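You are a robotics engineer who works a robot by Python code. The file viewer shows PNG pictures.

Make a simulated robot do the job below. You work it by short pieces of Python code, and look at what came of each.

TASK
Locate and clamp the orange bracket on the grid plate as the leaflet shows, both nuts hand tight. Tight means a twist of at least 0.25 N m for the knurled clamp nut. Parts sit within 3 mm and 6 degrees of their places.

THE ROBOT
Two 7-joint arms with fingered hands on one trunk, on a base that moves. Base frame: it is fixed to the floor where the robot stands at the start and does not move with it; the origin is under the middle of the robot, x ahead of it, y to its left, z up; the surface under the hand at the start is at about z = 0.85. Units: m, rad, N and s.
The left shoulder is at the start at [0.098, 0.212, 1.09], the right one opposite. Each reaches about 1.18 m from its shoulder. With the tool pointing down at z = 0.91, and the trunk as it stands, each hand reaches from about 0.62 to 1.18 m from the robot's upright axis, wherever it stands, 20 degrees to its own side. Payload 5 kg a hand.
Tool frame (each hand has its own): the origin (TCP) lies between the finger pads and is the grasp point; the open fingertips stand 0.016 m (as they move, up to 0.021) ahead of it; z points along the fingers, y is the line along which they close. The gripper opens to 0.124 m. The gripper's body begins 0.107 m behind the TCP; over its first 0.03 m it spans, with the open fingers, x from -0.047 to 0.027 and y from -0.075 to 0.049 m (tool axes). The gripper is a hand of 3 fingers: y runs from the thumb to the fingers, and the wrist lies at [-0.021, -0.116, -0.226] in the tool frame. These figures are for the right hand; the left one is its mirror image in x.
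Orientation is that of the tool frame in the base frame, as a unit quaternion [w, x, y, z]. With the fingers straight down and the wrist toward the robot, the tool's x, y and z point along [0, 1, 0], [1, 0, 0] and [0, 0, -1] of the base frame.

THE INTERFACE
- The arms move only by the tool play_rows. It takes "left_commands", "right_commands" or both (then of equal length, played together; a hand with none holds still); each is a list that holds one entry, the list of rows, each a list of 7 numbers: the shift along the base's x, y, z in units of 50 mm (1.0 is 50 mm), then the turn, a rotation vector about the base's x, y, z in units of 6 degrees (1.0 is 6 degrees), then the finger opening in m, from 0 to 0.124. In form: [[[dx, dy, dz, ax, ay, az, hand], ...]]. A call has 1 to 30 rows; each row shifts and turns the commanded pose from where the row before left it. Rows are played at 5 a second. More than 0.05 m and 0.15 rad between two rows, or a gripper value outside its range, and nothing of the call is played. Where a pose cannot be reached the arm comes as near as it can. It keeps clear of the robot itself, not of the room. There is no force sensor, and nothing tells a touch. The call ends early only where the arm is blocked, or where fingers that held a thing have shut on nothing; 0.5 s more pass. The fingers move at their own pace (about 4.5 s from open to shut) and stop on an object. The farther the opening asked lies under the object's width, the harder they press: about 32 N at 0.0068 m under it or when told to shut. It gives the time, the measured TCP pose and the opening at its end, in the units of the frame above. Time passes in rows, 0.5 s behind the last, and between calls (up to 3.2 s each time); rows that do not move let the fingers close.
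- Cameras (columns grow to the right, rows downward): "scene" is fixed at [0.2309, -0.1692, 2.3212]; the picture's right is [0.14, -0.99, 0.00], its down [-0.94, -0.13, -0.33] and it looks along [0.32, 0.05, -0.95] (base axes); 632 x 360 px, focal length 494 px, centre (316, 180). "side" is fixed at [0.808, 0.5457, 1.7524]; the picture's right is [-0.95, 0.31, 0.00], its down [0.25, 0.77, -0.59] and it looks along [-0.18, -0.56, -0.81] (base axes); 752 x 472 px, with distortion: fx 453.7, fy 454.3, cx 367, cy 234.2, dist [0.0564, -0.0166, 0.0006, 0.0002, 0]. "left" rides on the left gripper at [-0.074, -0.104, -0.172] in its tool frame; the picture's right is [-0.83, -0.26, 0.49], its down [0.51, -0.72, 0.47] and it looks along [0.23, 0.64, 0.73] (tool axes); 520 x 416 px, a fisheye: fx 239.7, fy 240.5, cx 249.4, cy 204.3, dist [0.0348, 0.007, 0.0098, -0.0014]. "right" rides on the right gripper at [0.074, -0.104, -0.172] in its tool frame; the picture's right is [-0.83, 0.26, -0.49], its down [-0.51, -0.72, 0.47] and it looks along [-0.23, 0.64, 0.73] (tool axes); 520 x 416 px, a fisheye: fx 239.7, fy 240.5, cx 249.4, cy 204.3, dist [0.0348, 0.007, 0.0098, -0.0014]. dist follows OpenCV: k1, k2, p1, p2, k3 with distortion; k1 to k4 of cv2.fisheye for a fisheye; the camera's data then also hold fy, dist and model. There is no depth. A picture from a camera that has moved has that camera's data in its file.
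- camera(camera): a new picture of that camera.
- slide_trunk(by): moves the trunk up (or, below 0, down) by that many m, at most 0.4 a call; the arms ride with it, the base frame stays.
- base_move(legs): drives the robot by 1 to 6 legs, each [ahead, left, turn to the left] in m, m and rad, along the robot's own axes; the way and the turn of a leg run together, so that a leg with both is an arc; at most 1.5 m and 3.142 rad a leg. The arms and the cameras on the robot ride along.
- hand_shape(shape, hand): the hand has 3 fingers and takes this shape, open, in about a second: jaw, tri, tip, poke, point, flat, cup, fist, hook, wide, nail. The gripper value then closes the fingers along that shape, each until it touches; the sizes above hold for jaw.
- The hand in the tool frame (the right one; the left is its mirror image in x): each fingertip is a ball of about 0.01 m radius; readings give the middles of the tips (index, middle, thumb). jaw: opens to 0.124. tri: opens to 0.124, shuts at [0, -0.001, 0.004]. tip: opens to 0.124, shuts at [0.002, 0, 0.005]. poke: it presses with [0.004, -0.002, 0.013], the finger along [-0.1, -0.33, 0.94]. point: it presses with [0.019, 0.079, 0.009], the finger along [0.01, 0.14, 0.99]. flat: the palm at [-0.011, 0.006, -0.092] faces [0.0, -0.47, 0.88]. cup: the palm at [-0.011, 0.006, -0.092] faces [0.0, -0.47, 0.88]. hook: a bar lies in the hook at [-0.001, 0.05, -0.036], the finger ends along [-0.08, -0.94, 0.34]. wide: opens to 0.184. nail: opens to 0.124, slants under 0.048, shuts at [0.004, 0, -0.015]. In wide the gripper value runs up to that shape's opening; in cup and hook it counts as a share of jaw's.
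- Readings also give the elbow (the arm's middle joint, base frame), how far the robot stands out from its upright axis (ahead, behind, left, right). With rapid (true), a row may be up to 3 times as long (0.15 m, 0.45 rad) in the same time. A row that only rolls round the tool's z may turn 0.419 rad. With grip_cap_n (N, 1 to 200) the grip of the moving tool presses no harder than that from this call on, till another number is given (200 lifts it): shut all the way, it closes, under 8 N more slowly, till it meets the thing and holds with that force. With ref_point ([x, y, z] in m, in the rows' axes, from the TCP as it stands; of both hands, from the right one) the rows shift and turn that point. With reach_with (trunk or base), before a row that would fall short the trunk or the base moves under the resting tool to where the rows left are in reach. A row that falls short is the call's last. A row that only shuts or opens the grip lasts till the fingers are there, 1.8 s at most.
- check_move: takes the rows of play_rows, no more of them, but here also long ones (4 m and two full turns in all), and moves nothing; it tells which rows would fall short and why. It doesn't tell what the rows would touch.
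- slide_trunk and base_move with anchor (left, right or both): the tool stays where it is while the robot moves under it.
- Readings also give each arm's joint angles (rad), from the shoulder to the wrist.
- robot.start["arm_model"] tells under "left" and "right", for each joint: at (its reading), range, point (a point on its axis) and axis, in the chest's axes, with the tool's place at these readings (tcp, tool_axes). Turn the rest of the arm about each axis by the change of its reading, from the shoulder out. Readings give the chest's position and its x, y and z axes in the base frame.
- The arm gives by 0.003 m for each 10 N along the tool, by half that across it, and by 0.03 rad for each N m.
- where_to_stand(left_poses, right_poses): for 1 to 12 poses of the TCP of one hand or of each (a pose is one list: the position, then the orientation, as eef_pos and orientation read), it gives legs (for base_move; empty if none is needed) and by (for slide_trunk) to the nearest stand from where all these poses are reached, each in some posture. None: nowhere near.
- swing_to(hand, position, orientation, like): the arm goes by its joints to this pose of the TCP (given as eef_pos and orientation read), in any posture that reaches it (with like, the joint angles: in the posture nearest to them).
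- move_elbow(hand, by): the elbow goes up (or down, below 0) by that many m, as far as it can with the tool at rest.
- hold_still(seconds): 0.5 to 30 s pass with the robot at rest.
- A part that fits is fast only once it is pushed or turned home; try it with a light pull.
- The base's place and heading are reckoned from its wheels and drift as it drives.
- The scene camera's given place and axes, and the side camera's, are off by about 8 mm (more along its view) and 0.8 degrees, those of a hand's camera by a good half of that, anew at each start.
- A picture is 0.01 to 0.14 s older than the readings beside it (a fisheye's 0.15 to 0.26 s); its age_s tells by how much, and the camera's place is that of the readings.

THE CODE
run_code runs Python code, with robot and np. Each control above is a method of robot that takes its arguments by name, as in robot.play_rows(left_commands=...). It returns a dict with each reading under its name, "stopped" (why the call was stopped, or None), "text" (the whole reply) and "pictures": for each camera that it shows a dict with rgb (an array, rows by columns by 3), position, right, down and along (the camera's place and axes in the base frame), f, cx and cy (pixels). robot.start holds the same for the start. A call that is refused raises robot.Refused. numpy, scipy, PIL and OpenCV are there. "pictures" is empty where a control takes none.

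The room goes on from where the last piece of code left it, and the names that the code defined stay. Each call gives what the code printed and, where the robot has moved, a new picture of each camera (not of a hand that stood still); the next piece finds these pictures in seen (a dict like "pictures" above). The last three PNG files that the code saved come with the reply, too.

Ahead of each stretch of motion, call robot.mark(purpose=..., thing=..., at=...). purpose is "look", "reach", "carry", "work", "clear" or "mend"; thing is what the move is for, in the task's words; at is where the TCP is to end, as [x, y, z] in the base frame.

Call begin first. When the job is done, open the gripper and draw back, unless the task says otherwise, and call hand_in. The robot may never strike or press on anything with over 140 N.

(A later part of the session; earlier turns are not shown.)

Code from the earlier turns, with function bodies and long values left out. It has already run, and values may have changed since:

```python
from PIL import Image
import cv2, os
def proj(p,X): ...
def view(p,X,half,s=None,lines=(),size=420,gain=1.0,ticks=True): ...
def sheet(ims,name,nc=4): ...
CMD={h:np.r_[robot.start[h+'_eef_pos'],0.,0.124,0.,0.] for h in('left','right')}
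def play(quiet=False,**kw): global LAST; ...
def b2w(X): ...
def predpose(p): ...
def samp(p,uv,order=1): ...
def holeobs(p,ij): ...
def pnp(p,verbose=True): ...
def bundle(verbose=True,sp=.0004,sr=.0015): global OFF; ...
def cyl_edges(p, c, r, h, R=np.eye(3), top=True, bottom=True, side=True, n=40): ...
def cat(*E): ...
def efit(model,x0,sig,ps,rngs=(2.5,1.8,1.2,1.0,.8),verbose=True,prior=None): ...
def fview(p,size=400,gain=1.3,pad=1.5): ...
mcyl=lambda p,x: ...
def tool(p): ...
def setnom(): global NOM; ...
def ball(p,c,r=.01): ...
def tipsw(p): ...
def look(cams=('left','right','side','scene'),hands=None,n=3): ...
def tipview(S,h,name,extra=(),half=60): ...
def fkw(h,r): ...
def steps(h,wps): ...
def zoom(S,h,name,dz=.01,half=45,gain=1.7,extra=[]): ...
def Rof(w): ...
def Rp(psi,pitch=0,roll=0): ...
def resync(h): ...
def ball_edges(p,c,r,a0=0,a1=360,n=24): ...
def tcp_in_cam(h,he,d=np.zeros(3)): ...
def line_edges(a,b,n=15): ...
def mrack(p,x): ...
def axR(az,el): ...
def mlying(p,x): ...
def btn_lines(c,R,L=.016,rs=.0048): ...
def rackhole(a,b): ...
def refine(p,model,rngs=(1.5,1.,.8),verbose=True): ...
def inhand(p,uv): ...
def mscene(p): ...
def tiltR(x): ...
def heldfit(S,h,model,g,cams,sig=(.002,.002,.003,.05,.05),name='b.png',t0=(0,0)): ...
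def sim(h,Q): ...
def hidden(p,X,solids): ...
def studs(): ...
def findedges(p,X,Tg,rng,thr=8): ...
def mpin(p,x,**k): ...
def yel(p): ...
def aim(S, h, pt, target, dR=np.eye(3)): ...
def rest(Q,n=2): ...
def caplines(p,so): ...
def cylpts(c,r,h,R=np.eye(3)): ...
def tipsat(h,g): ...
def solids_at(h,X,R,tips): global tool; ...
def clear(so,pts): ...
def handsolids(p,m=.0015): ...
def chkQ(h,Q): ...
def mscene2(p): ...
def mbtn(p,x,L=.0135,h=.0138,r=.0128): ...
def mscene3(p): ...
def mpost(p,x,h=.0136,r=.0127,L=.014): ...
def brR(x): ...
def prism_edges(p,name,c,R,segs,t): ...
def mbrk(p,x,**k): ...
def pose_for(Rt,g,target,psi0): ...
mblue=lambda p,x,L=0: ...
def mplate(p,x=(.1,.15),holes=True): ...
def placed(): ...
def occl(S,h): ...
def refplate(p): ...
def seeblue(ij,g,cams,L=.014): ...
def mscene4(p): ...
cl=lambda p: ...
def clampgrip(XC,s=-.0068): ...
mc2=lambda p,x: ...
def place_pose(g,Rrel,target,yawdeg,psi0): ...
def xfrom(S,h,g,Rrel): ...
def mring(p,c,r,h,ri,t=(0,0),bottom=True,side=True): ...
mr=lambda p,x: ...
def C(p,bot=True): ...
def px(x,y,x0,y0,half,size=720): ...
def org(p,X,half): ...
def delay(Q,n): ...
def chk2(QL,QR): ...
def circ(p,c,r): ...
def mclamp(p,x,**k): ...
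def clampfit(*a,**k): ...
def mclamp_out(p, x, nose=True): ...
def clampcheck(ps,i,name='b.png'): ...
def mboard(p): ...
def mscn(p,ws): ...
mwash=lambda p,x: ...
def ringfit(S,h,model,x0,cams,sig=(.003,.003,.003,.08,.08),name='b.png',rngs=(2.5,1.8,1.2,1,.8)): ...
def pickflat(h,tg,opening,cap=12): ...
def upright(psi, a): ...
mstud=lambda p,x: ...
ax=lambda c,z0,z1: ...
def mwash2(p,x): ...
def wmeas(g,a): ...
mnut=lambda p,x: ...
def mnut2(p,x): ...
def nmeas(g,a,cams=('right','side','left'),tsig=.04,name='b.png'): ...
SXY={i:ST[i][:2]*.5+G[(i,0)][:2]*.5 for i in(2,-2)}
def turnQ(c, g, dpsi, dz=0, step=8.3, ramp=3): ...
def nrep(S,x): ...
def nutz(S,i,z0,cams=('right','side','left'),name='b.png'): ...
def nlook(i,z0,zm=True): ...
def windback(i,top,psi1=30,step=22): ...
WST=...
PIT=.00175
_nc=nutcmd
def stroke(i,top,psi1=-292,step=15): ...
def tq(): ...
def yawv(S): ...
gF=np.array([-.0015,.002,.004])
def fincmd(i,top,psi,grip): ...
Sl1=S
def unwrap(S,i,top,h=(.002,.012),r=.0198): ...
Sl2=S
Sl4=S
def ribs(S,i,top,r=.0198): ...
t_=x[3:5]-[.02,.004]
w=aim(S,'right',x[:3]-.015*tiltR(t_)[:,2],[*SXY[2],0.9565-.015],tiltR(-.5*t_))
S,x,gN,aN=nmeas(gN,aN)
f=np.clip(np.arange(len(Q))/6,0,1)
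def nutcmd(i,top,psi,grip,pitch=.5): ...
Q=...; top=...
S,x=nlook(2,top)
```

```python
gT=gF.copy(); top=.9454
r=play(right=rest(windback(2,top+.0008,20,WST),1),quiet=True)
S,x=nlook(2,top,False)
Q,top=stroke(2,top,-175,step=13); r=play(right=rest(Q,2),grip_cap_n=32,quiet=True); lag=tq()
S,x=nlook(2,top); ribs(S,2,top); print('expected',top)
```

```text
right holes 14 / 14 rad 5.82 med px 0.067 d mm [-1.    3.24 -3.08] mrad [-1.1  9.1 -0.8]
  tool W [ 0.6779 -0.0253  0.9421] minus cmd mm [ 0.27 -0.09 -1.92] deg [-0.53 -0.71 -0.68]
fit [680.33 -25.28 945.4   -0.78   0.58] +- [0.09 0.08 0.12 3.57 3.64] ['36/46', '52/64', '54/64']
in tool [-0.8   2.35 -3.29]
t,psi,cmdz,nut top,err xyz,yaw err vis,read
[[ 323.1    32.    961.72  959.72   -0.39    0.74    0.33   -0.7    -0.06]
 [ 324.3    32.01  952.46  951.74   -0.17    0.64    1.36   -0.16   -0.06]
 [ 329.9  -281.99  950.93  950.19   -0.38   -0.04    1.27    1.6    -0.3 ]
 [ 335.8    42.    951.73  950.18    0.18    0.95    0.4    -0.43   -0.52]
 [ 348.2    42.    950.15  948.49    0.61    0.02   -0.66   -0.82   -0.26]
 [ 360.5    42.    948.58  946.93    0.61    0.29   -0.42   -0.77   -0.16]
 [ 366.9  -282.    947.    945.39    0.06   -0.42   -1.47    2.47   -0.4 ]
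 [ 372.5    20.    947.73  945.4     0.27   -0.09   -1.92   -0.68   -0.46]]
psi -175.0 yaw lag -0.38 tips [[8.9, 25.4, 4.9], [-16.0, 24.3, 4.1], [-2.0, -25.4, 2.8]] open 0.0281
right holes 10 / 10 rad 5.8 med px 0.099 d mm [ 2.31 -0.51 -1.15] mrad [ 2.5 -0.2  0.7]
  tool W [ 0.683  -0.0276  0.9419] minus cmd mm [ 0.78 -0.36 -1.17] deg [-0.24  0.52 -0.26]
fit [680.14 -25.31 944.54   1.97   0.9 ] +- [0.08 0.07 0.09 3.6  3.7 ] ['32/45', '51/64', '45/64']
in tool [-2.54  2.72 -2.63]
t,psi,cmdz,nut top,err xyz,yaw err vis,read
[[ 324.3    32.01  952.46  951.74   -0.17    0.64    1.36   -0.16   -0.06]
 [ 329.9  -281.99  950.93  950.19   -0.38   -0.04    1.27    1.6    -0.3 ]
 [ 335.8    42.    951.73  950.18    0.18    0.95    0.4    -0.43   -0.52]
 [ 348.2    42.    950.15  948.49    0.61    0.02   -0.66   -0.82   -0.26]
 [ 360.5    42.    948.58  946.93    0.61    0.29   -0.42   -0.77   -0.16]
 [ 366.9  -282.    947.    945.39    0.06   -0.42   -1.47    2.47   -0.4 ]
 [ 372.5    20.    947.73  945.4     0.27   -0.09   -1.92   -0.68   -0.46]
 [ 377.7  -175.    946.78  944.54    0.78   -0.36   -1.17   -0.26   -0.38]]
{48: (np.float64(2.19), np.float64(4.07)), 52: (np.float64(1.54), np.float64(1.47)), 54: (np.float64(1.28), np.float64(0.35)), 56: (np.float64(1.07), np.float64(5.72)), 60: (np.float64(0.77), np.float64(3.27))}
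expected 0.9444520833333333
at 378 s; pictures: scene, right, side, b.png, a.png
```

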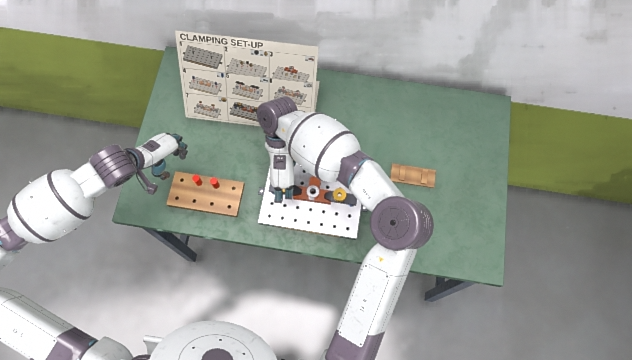

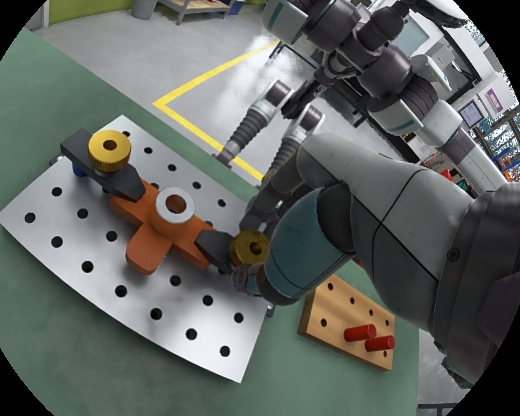

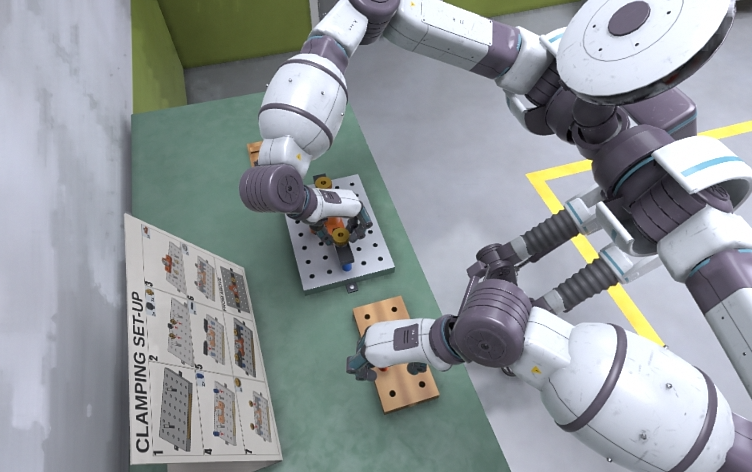

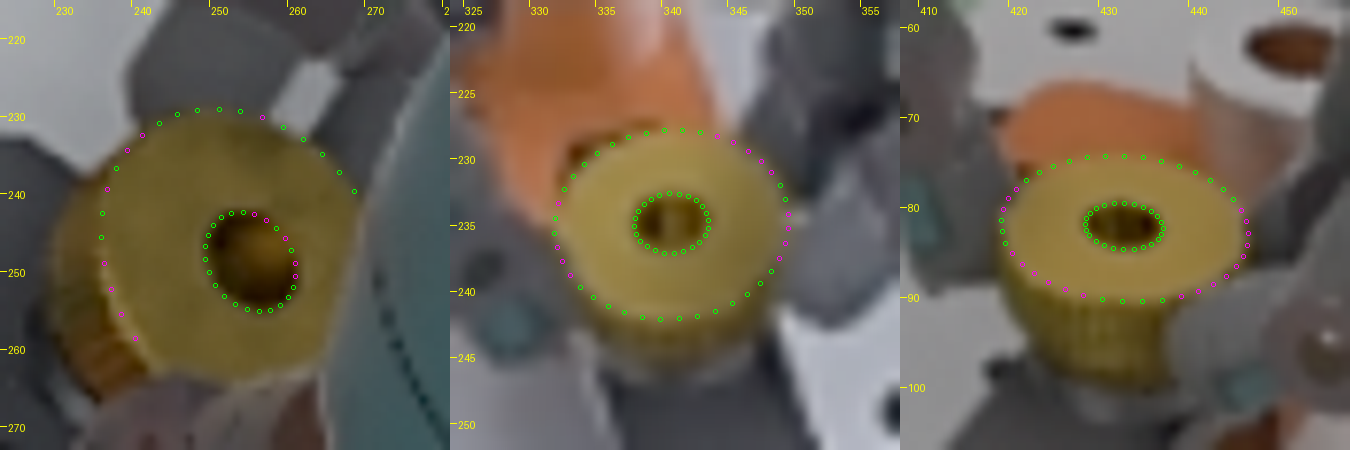

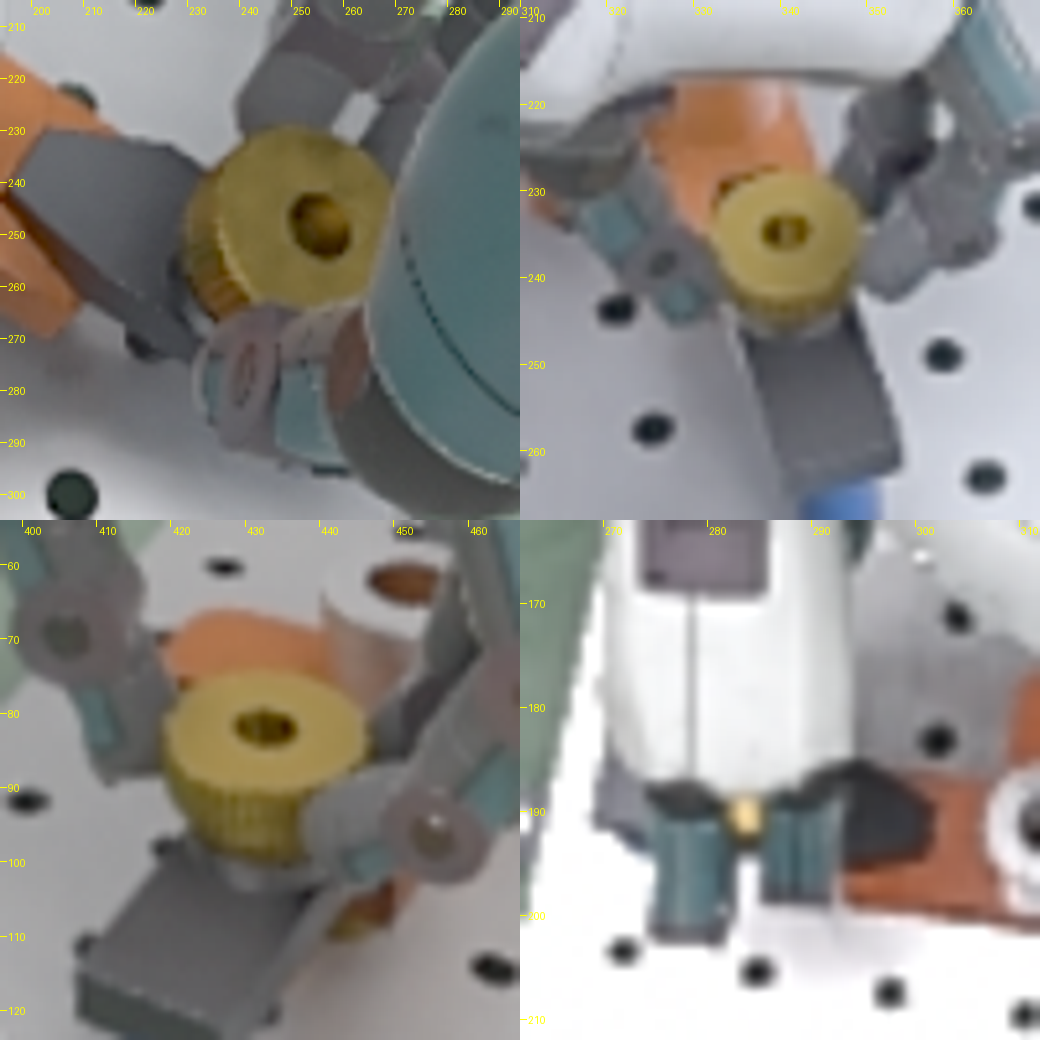

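```python
SS=[S]
for k in range(3):
    r=play(right=rest(turnQ(CMD['right'].copy(),gF,-16 if k==0 else -13,0,step=4,ramp=0),2),quiet=True); lag=tq()
    S,x=nlook(2,.9445); ribs(S,2,.9445); SS.append(S)
    X,R=tool(S['right']); g=R.T@(x[:3]-X)
    if lag>.55 or r['stopped'] or g[0]<-.0075: break
```

```text
psi -191.0 yaw lag 0.04 tips [[8.9, 25.4, 4.9], [-16.3, 24.1, 5.2], [-0.9, -24.6, 2.8]] open 0.0279
right holes 11 / 11 rad 5.75 med px 0.077 d mm [ 0.89 -0.7  -0.98] mrad [1.6 0.4 1.9]
  tool W [ 0.6822 -0.0285  0.9418] minus cmd mm [ 0.45 -0.67 -1.22] deg [0.25 0.65 0.06]
fit [680.05 -25.17 944.59   1.58   1.08] +- [0.1  0.1  0.1  3.72 3.79] ['32/44', '48/64', '45/64']
in tool [-2.84  2.83 -2.71]
t,psi,cmdz,nut top,err xyz,yaw err vis,read
[[ 329.9  -281.99  950.93  950.19   -0.38   -0.04    1.27    1.6    -0.3 ]
 [ 335.8    42.    951.73  950.18    0.18    0.95    0.4    -0.43   -0.52]
 [ 348.2    42.    950.15  948.49    0.61    0.02   -0.66   -0.82   -0.26]
 [ 360.5    42.    948.58  946.93    0.61    0.29   -0.42   -0.77   -0.16]
 [ 366.9  -282.    947.    945.39    0.06   -0.42   -1.47    2.47   -0.4 ]
 [ 372.5    20.    947.73  945.4     0.27   -0.09   -1.92   -0.68   -0.46]
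 [ 377.7  -175.    946.78  944.54    0.78   -0.36   -1.17   -0.26   -0.38]
 [ 379.   -191.    946.78  944.59    0.45   -0.67   -1.22    0.06    0.04]]
{48: (np.float64(2.33), np.float64(4.01)), 52: (np.float64(1.39), np.float64(0.43)), 54: (np.float64(1.13), np.float64(5.67)), 56: (np.float64(1.02), np.float64(4.12)), 60: (np.float64(0.92), np.float64(1.07))}
psi -204.0 yaw lag 0.17 tips [[9.4, 23.6, 5.0], [-16.3, 24.1, 5.2], [-1.4, -23.8, 3.0]] open 0.0278
right holes 12 / 12 rad 5.79 med px 0.079 d mm [ 0.84 -1.85 -2.53] mrad [-0.2  0.5 -3.9]
  tool W [ 0.6813 -0.0296  0.9417] minus cmd mm [-0.06 -1.46 -1.38] deg [0.24 0.32 0.3 ]
fit [680.14 -25.23 944.62   2.83   1.76] +- [0.08 0.08 0.09 3.83 3.86] ['31/44', '54/64', '34/64']
in tool [-3.56  2.83 -2.91]
t,psi,cmdz,nut top,err xyz,yaw err vis,read
[[ 335.8    42.    951.73  950.18    0.18    0.95    0.4    -0.43   -0.52]
 [ 348.2    42.    950.15  948.49    0.61    0.02   -0.66   -0.82   -0.26]
 [ 360.5    42.    948.58  946.93    0.61    0.29   -0.42   -0.77   -0.16]
 [ 366.9  -282.    947.    945.39    0.06   -0.42   -1.47    2.47   -0.4 ]
 [ 372.5    20.    947.73  945.4     0.27   -0.09   -1.92   -0.68   -0.46]
 [ 377.7  -175.    946.78  944.54    0.78   -0.36   -1.17   -0.26   -0.38]
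 [ 379.   -191.    946.78  944.59    0.45   -0.67   -1.22    0.06    0.04]
 [ 381.   -204.    946.78  944.62   -0.06   -1.46   -1.38    0.3     0.17]]
{48: (np.float64(0.54), np.float64(2.64)), 52: (np.float64(0.3), np.float64(5.8)), 54: (np.float64(0.37), np.float64(3.78)), 56: (np.float64(0.42), np.float64(1.61)), 60: (np.float64(0.4), np.float64(3.35))}
psi -217.0 yaw lag 0.49 tips [[9.4, 23.6, 5.0], [-15.7, 25.1, 4.6], [0.1, -23.5, 2.8]] open 0.0278
right holes 13 / 13 rad 5.83 med px 0.089 d mm [-1.17 -0.54 -1.8 ] mrad [-0.3  1.9 -4.4]
  tool W [ 0.6801 -0.0304  0.9418] minus cmd mm [-0.66 -2.01 -1.23] deg [0.53 0.31 0.62]
fit [680.27 -25.27 944.61   2.24  -0.42] +- [0.08 0.09 0.1  3.87 3.87] ['31/44', '50/64', '24/64']
in tool [-4.2   2.97 -2.74]
t,psi,cmdz,nut top,err xyz,yaw err vis,read
[[ 348.2    42.    950.15  948.49    0.61    0.02   -0.66   -0.82   -0.26]
 [ 360.5    42.    948.58  946.93    0.61    0.29   -0.42   -0.77   -0.16]
 [ 366.9  -282.    947.    945.39    0.06   -0.42   -1.47    2.47   -0.4 ]
 [ 372.5    20.    947.73  945.4     0.27   -0.09   -1.92   -0.68   -0.46]
 [ 377.7  -175.    946.78  944.54    0.78   -0.36   -1.17   -0.26   -0.38]
 [ 379.   -191.    946.78  944.59    0.45   -0.67   -1.22    0.06    0.04]
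 [ 381.   -204.    946.78  944.62   -0.06   -1.46   -1.38    0.3     0.17]
 [ 382.3  -217.    946.78  944.61   -0.66   -2.01   -1.23    0.62    0.49]]
{48: (np.float64(1.94), np.float64(3.33)), 52: (np.float64(0.91), np.float64(4.57)), 54: (np.float64(0.48), np.float64(2.22)), 56: (np.float64(0.45), np.float64(0.6)), 60: (np.float64(0.87), np.float64(2.23))}
at 382 s; pictures: scene, right, side, b.png, a.png
```

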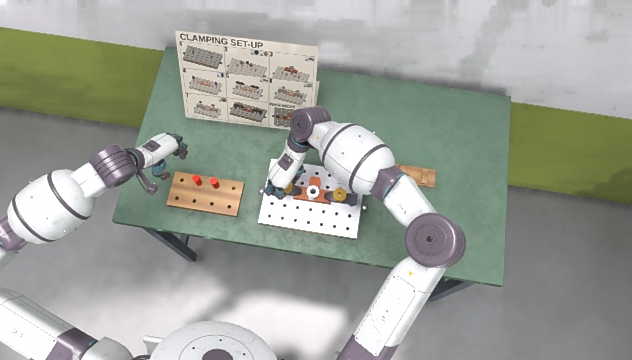

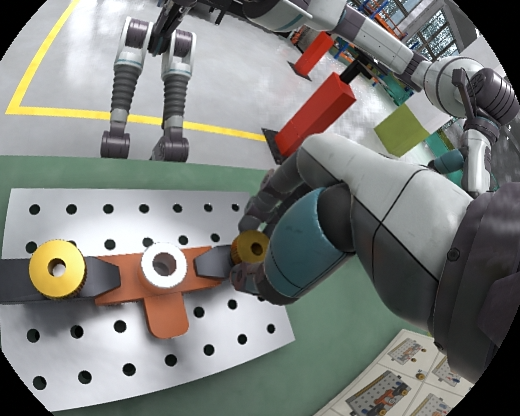

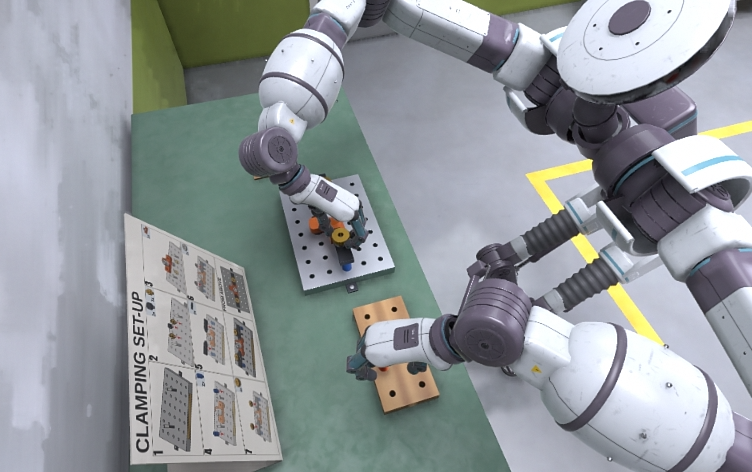

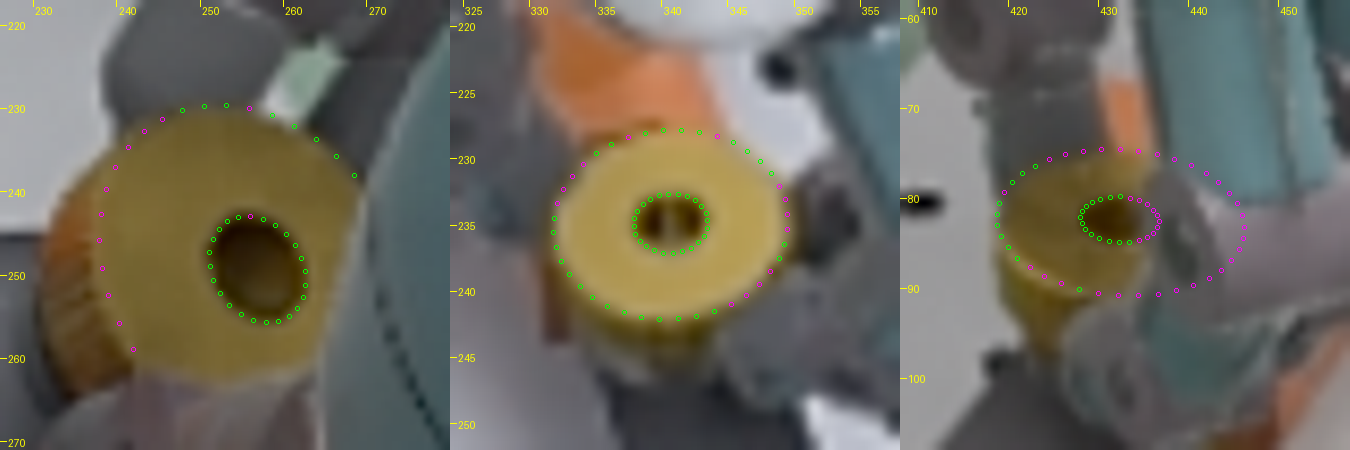

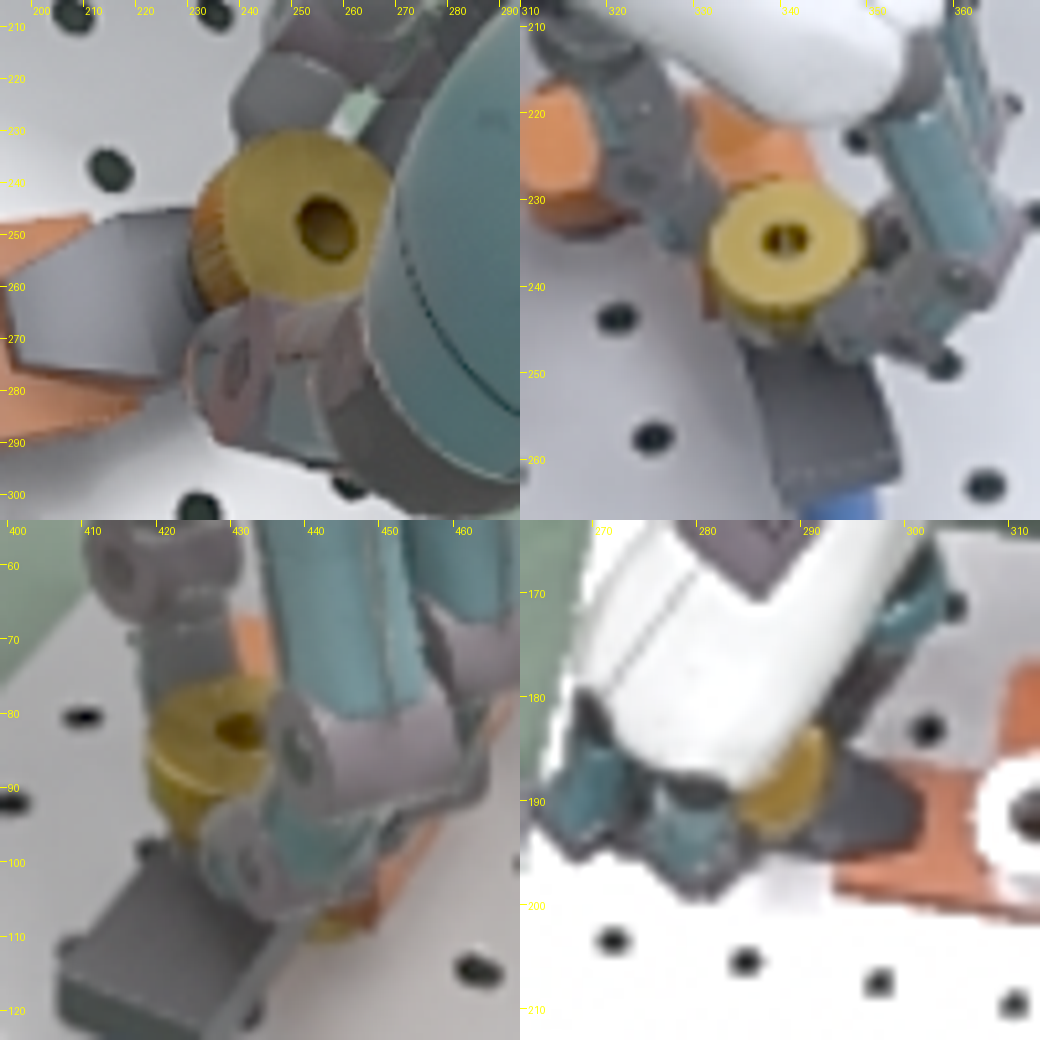

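```python
def topview(S,i,top=.9446,cam='right',n=360):
    p=S[cam]; u=np.linspace(-.023,.023,n); P=np.stack([SXY[i][0]-u[:,None]+0*u[None],SXY[i][1]-u[None]+0*u[:,None],top+0*u[:,None]*u[None]],-1)
    uv=proj(p,P.reshape(-1,3)).reshape(n,n,2).astype(np.float32)-.5; im=cv2.remap(p['rgb'].astype(np.float32),uv[...,0],uv[...,1],cv2.INTER_CUBIC)
    r=np.hypot(u[:,None],u[None]); m=((r<.018)&(r>.0078)&(im[...,0]-im[...,2]>25)).astype(np.float32); m=cv2.erode(m,np.ones((7,7))); g=np.log(im[...,:2].mean(2).clip(1))
    hp=(g-cv2.GaussianBlur(g*m,(0,0),22)/(cv2.GaussianBlur(m,(0,0),22)+1e-6))*m
    return Image.fromarray(np.clip(im*1.5,0,255).astype(np.uint8)),Image.fromarray(np.clip(128+hp*2500,0,255).astype(np.uint8)).convert('RGB')
a=[topview(s,2) for s in SS]; b=[topview(s,-2) for s in(Sl1,Sl2,Sl4,Sl5)]
sheet([t[0] for t in a]+[t[1] for t in a]+[t[0] for t in b]+[t[1] for t in b],'a.png',4)
sheet([view(s['left'],[432,89],18,size=400,gain=1.6) for s in SS],'b.png',4)
sheet([unwrap(s,2,.9446) for s in SS],'c.png',1)
```

```text
at 382 s; pictures: a.png, b.png, c.png
```

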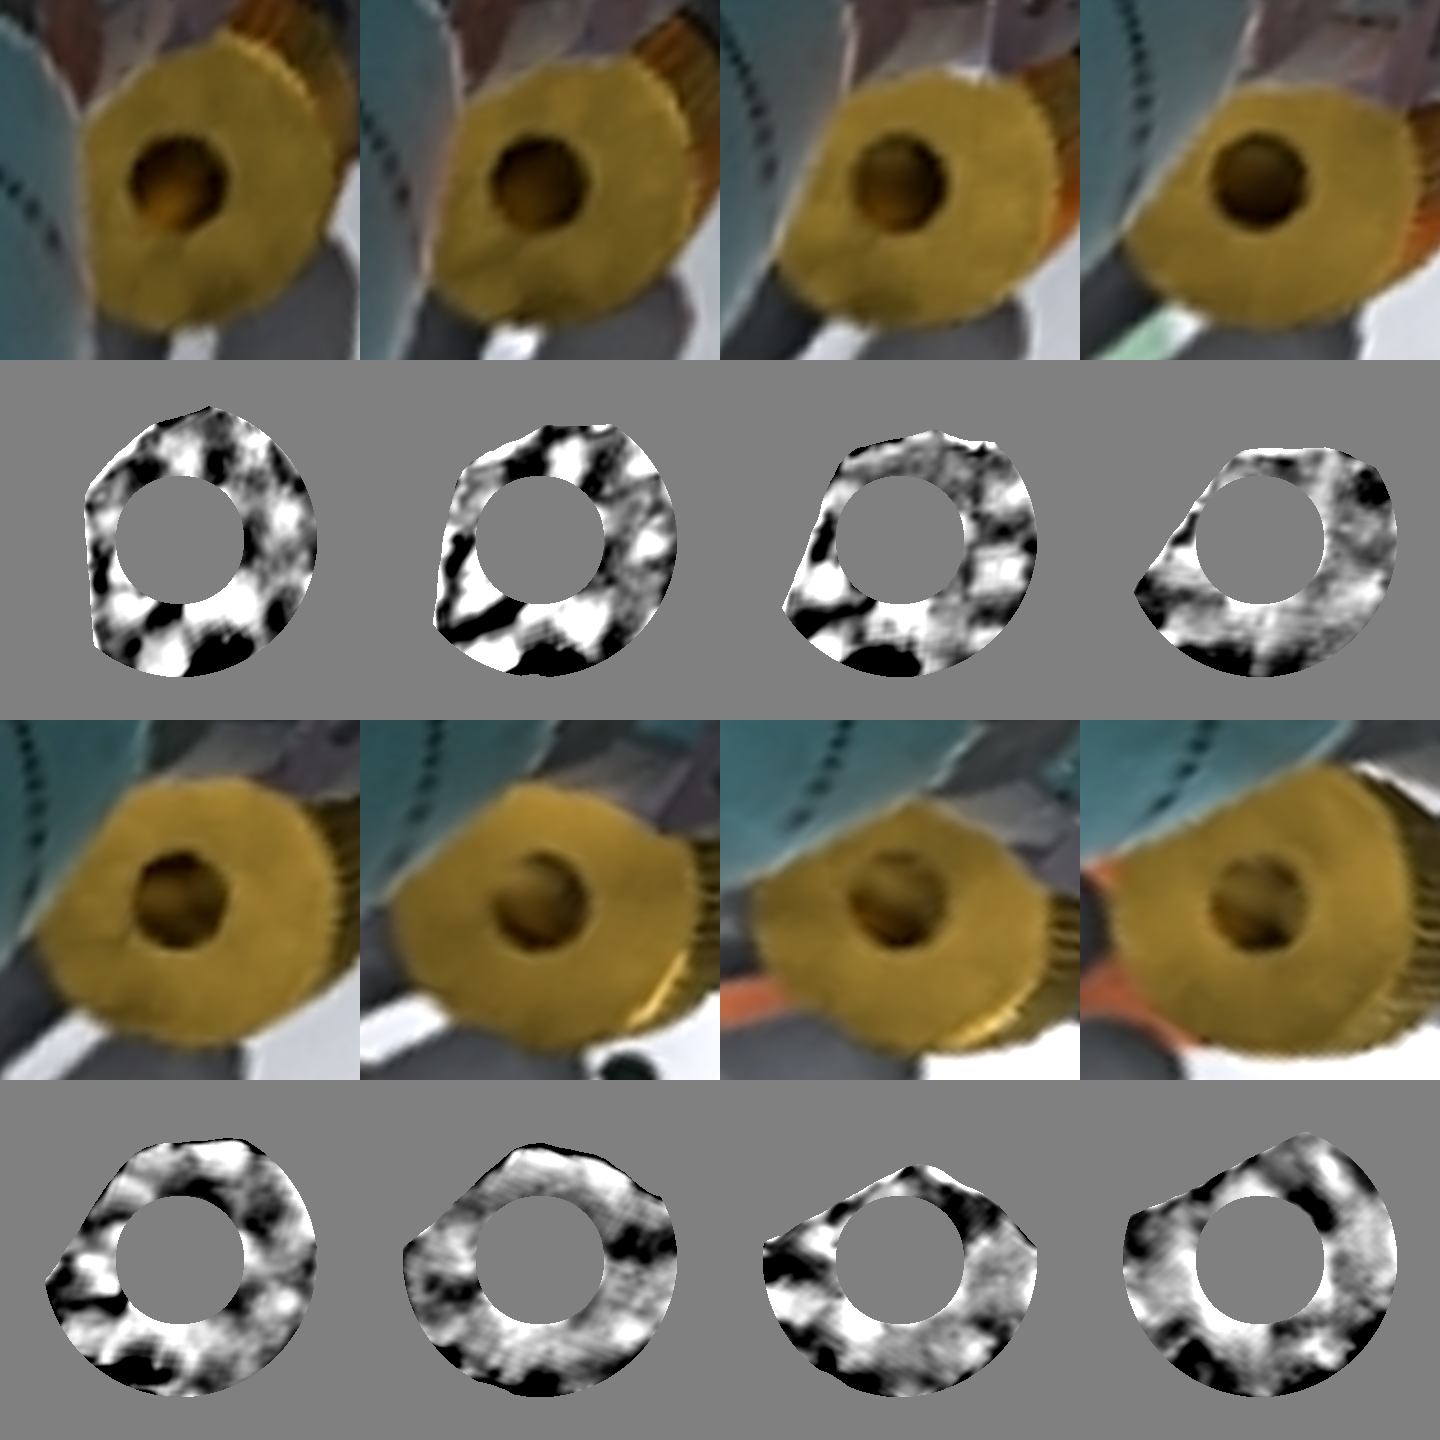

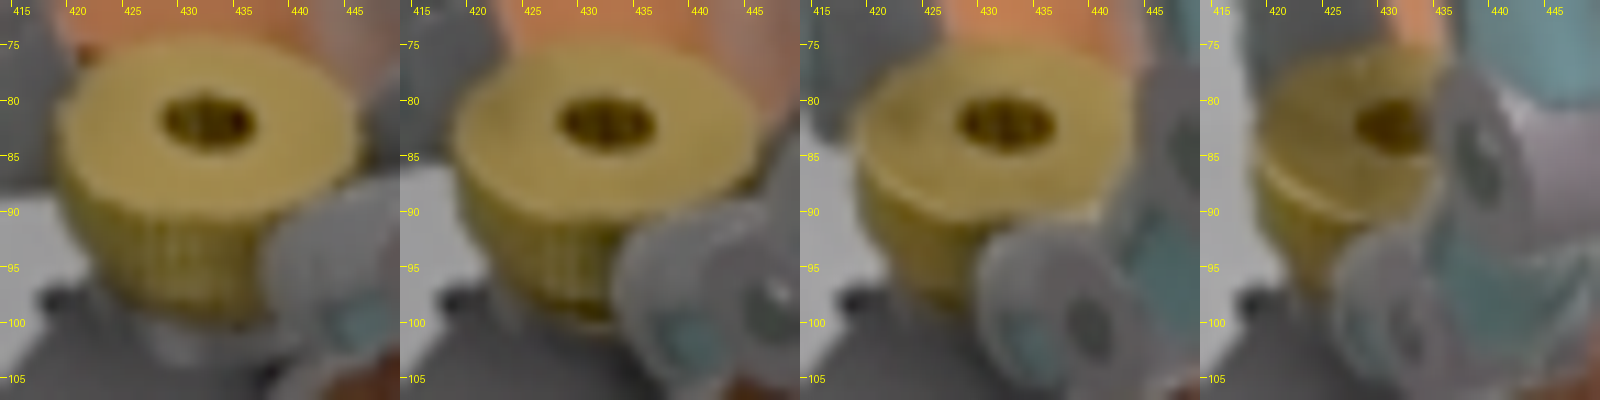

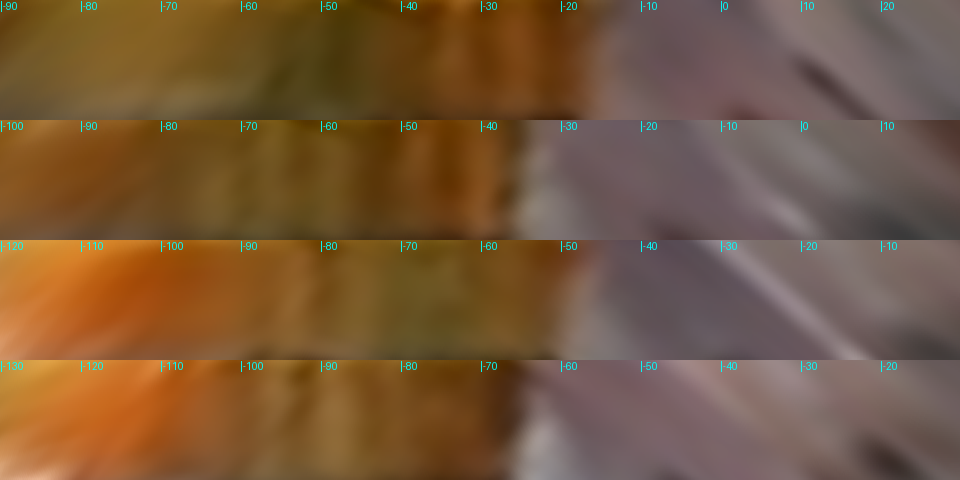

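```python
for k in range(2):
    r=play(right=rest(turnQ(CMD['right'].copy(),gF,-15,0,step=5,ramp=0),2),quiet=True); lag=tq()
    S,x=nlook(2,.9445); ribs(S,2,.9445); SS.append(S)
    X,R=tool(S['right']); g=R.T@(x[:3]-X)
    if lag>.85 or r['stopped'] or g[0]<-.007: break
```

```text
psi -232.0 yaw lag 0.79 tips [[10.4, 23.8, 5.0], [-15.7, 25.1, 4.6], [-0.9, -24.2, 2.9]] open 0.0279
right holes 14 / 14 rad 5.83 med px 0.084 d mm [-0.2  -1.4  -1.79] mrad [1.7 1.4 1.1]
  tool W [ 0.6784 -0.0309  0.9418] minus cmd mm [-1.76 -2.44 -1.27] deg [0.2  0.26 0.72]
fit [680.32 -25.28 944.56   0.07  -0.72] +- [0.08 0.13 0.18 3.87 3.92] ['33/44', '35/64', '2/64']
in tool [-5.03  3.22 -2.76]
t,psi,cmdz,nut top,err xyz,yaw err vis,read
[[ 360.5    42.    948.58  946.93    0.61    0.29   -0.42   -0.77   -0.16]
 [ 366.9  -282.    947.    945.39    0.06   -0.42   -1.47    2.47   -0.4 ]
 [ 372.5    20.    947.73  945.4     0.27   -0.09   -1.92   -0.68   -0.46]
 [ 377.7  -175.    946.78  944.54    0.78   -0.36   -1.17   -0.26   -0.38]
 [ 379.   -191.    946.78  944.59    0.45   -0.67   -1.22    0.06    0.04]
 [ 381.   -204.    946.78  944.62   -0.06   -1.46   -1.38    0.3     0.17]
 [ 382.3  -217.    946.78  944.61   -0.66   -2.01   -1.23    0.62    0.49]
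 [ 383.5  -232.    946.78  944.56   -1.76   -2.44   -1.27    0.72    0.79]]
{48: (np.float64(1.12), np.float64(1.16)), 52: (np.float64(1.27), np.float64(6.46)), 54: (np.float64(1.56), np.float64(2.62)), 56: (np.float64(1.67), np.float64(5.6)), 60: (np.float64(1.36), np.float64(5.05))}
psi -247.0 yaw lag 0.07 tips [[8.6, 18.1, 3.3], [-16.6, 24.9, 3.8], [15.1, -10.7, -0.7]] open 0.0251
right holes 17 / 17 rad 5.8 med px 0.047 d mm [-0.02 -0.04 -1.35] mrad [-0.2 -2.2 -2.4]
  tool W [ 0.6711 -0.0297  0.941 ] minus cmd mm [-8.38 -1.28 -2.07] deg [0.22 0.29 0.29]
fit [680.54 -25.29 944.85  -0.26   0.37] +- [0.11 0.14 0.26 3.96 3.96] ['12/30', '29/64', '0/64']
in tool [-10.4    0.36  -3.91]
t,psi,cmdz,nut top,err xyz,yaw err vis,read
[[ 366.9  -282.    947.    945.39    0.06   -0.42   -1.47    2.47   -0.4 ]
 [ 372.5    20.    947.73  945.4     0.27   -0.09   -1.92   -0.68   -0.46]
 [ 377.7  -175.    946.78  944.54    0.78   -0.36   -1.17   -0.26   -0.38]
 [ 379.   -191.    946.78  944.59    0.45   -0.67   -1.22    0.06    0.04]
 [ 381.   -204.    946.78  944.62   -0.06   -1.46   -1.38    0.3     0.17]
 [ 382.3  -217.    946.78  944.61   -0.66   -2.01   -1.23    0.62    0.49]
 [ 383.5  -232.    946.78  944.56   -1.76   -2.44   -1.27    0.72    0.79]
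 [ 384.7  -247.    946.78  944.85   -8.38   -1.28   -2.07    0.29    0.07]]
{48: (np.float64(0.16), np.float64(0.55)), 52: (np.float64(0.18), np.float64(5.86)), 54: (np.float64(0.17), np.float64(1.48)), 56: (np.float64(0.16), np.float64(3.81)), 60: (np.float64(0.12), np.float64(1.9))}
at 385 s; pictures: scene, right, side, b.png, a.png
```

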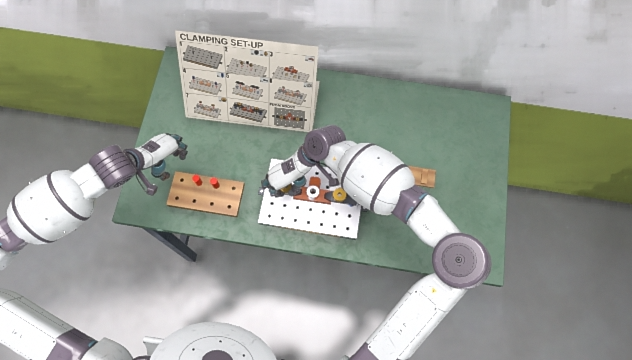

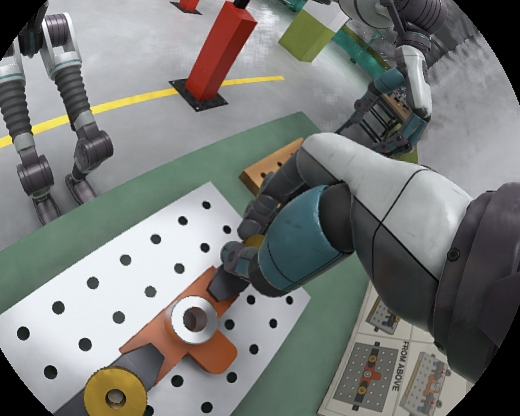

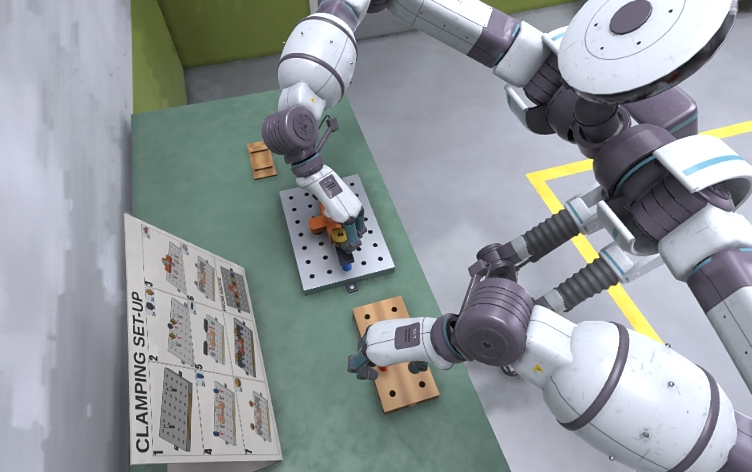

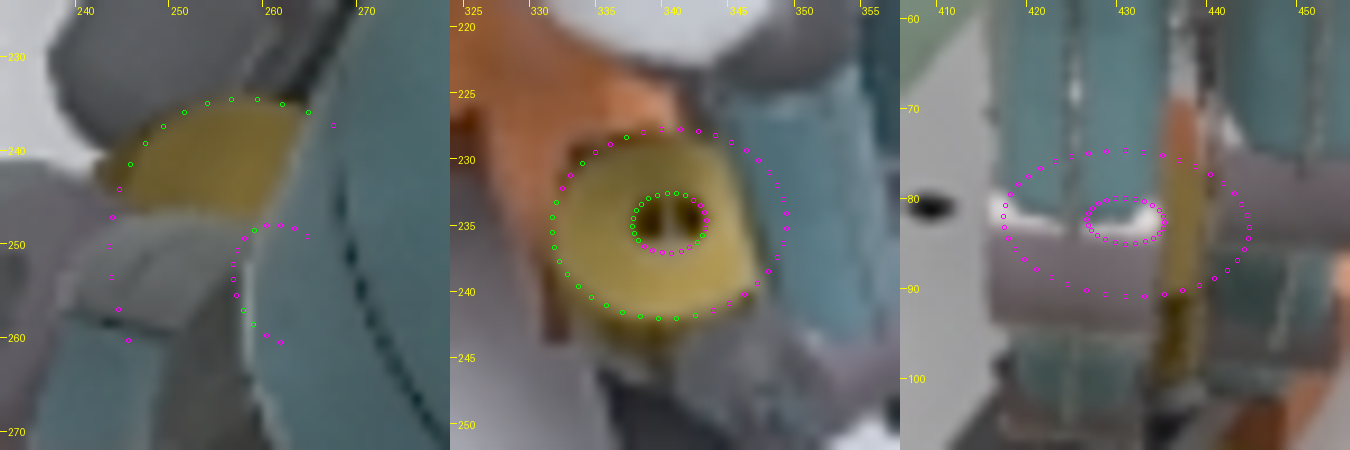

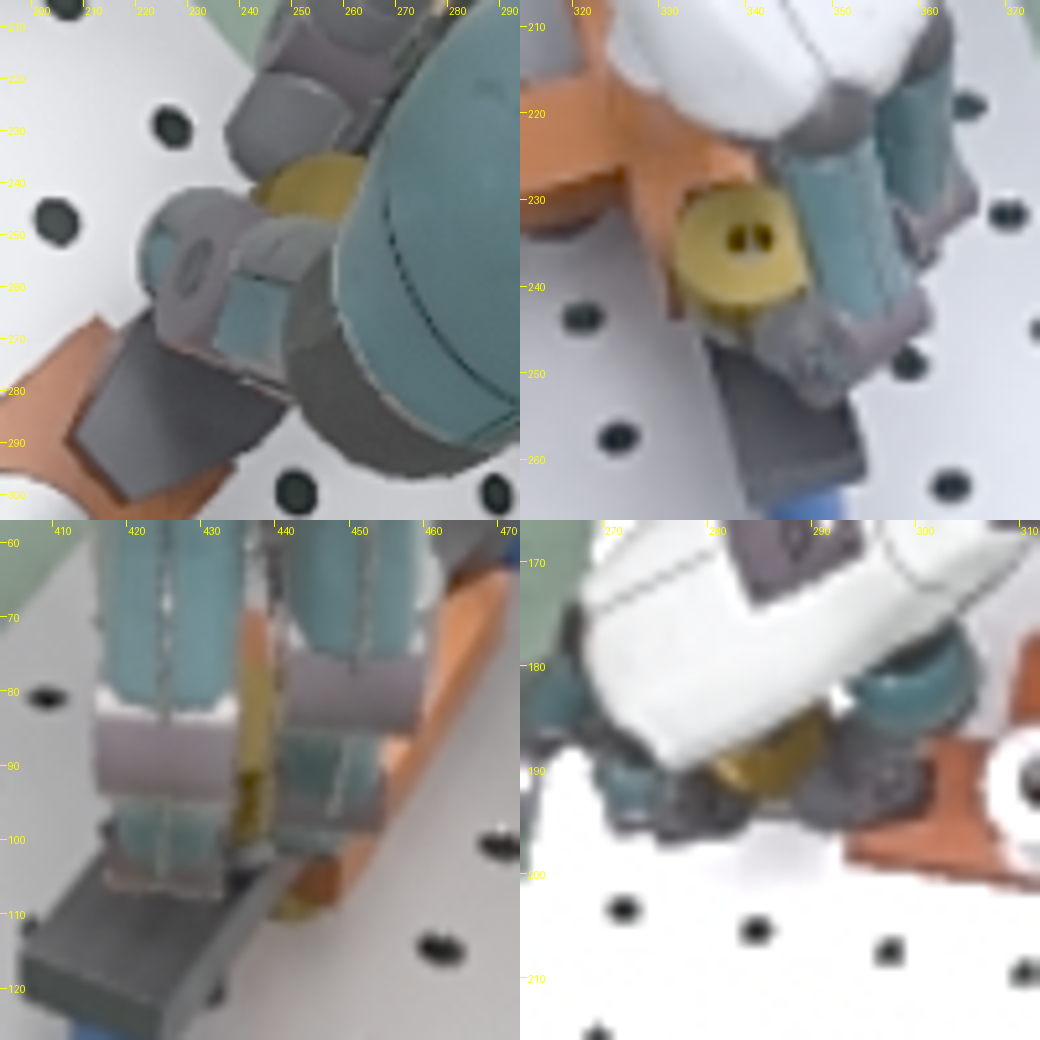

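```python
robot.mark(purpose='mend',thing='second knurled nut',at=[0.680,-0.027,0.947])
c=CMD['right'].copy(); c1=c.copy(); c1[4]=.052; c1[:3]+=Rof(c)@[.007,0,0]
play(right=rest(np.vstack([c,c1]),4),quiet=True); tq()
S=look(hands=['right']); Sm0=S; ribs(S,2,.9446); zoom(S,'right','a.png',dz=.012,half=50)
```

```text
psi -247.0 yaw lag -0.74 tips [[7.9, 36.4, 5.5], [-15.5, 37.0, 4.4], [1.0, -36.8, 4.3]] open 0.0524
right holes 15 / 15 rad 5.8 med px 0.086 d mm [ 0.   -0.69 -1.59] mrad [0.9 4.3 2.7]
  tool W [ 0.6745 -0.032   0.9415] minus cmd mm [ 1.49 -0.87 -1.52] deg [ 0.46 -0.06 -0.73]
{48: (np.float64(3.56), np.float64(2.99)), 52: (np.float64(3.19), np.float64(1.41)), 54: (np.float64(2.77), np.float64(4.02)), 56: (np.float64(2.26), np.float64(0.0)), 60: (np.float64(1.21), np.float64(4.65))}
at 386 s; pictures: scene, right, side, a.png
```

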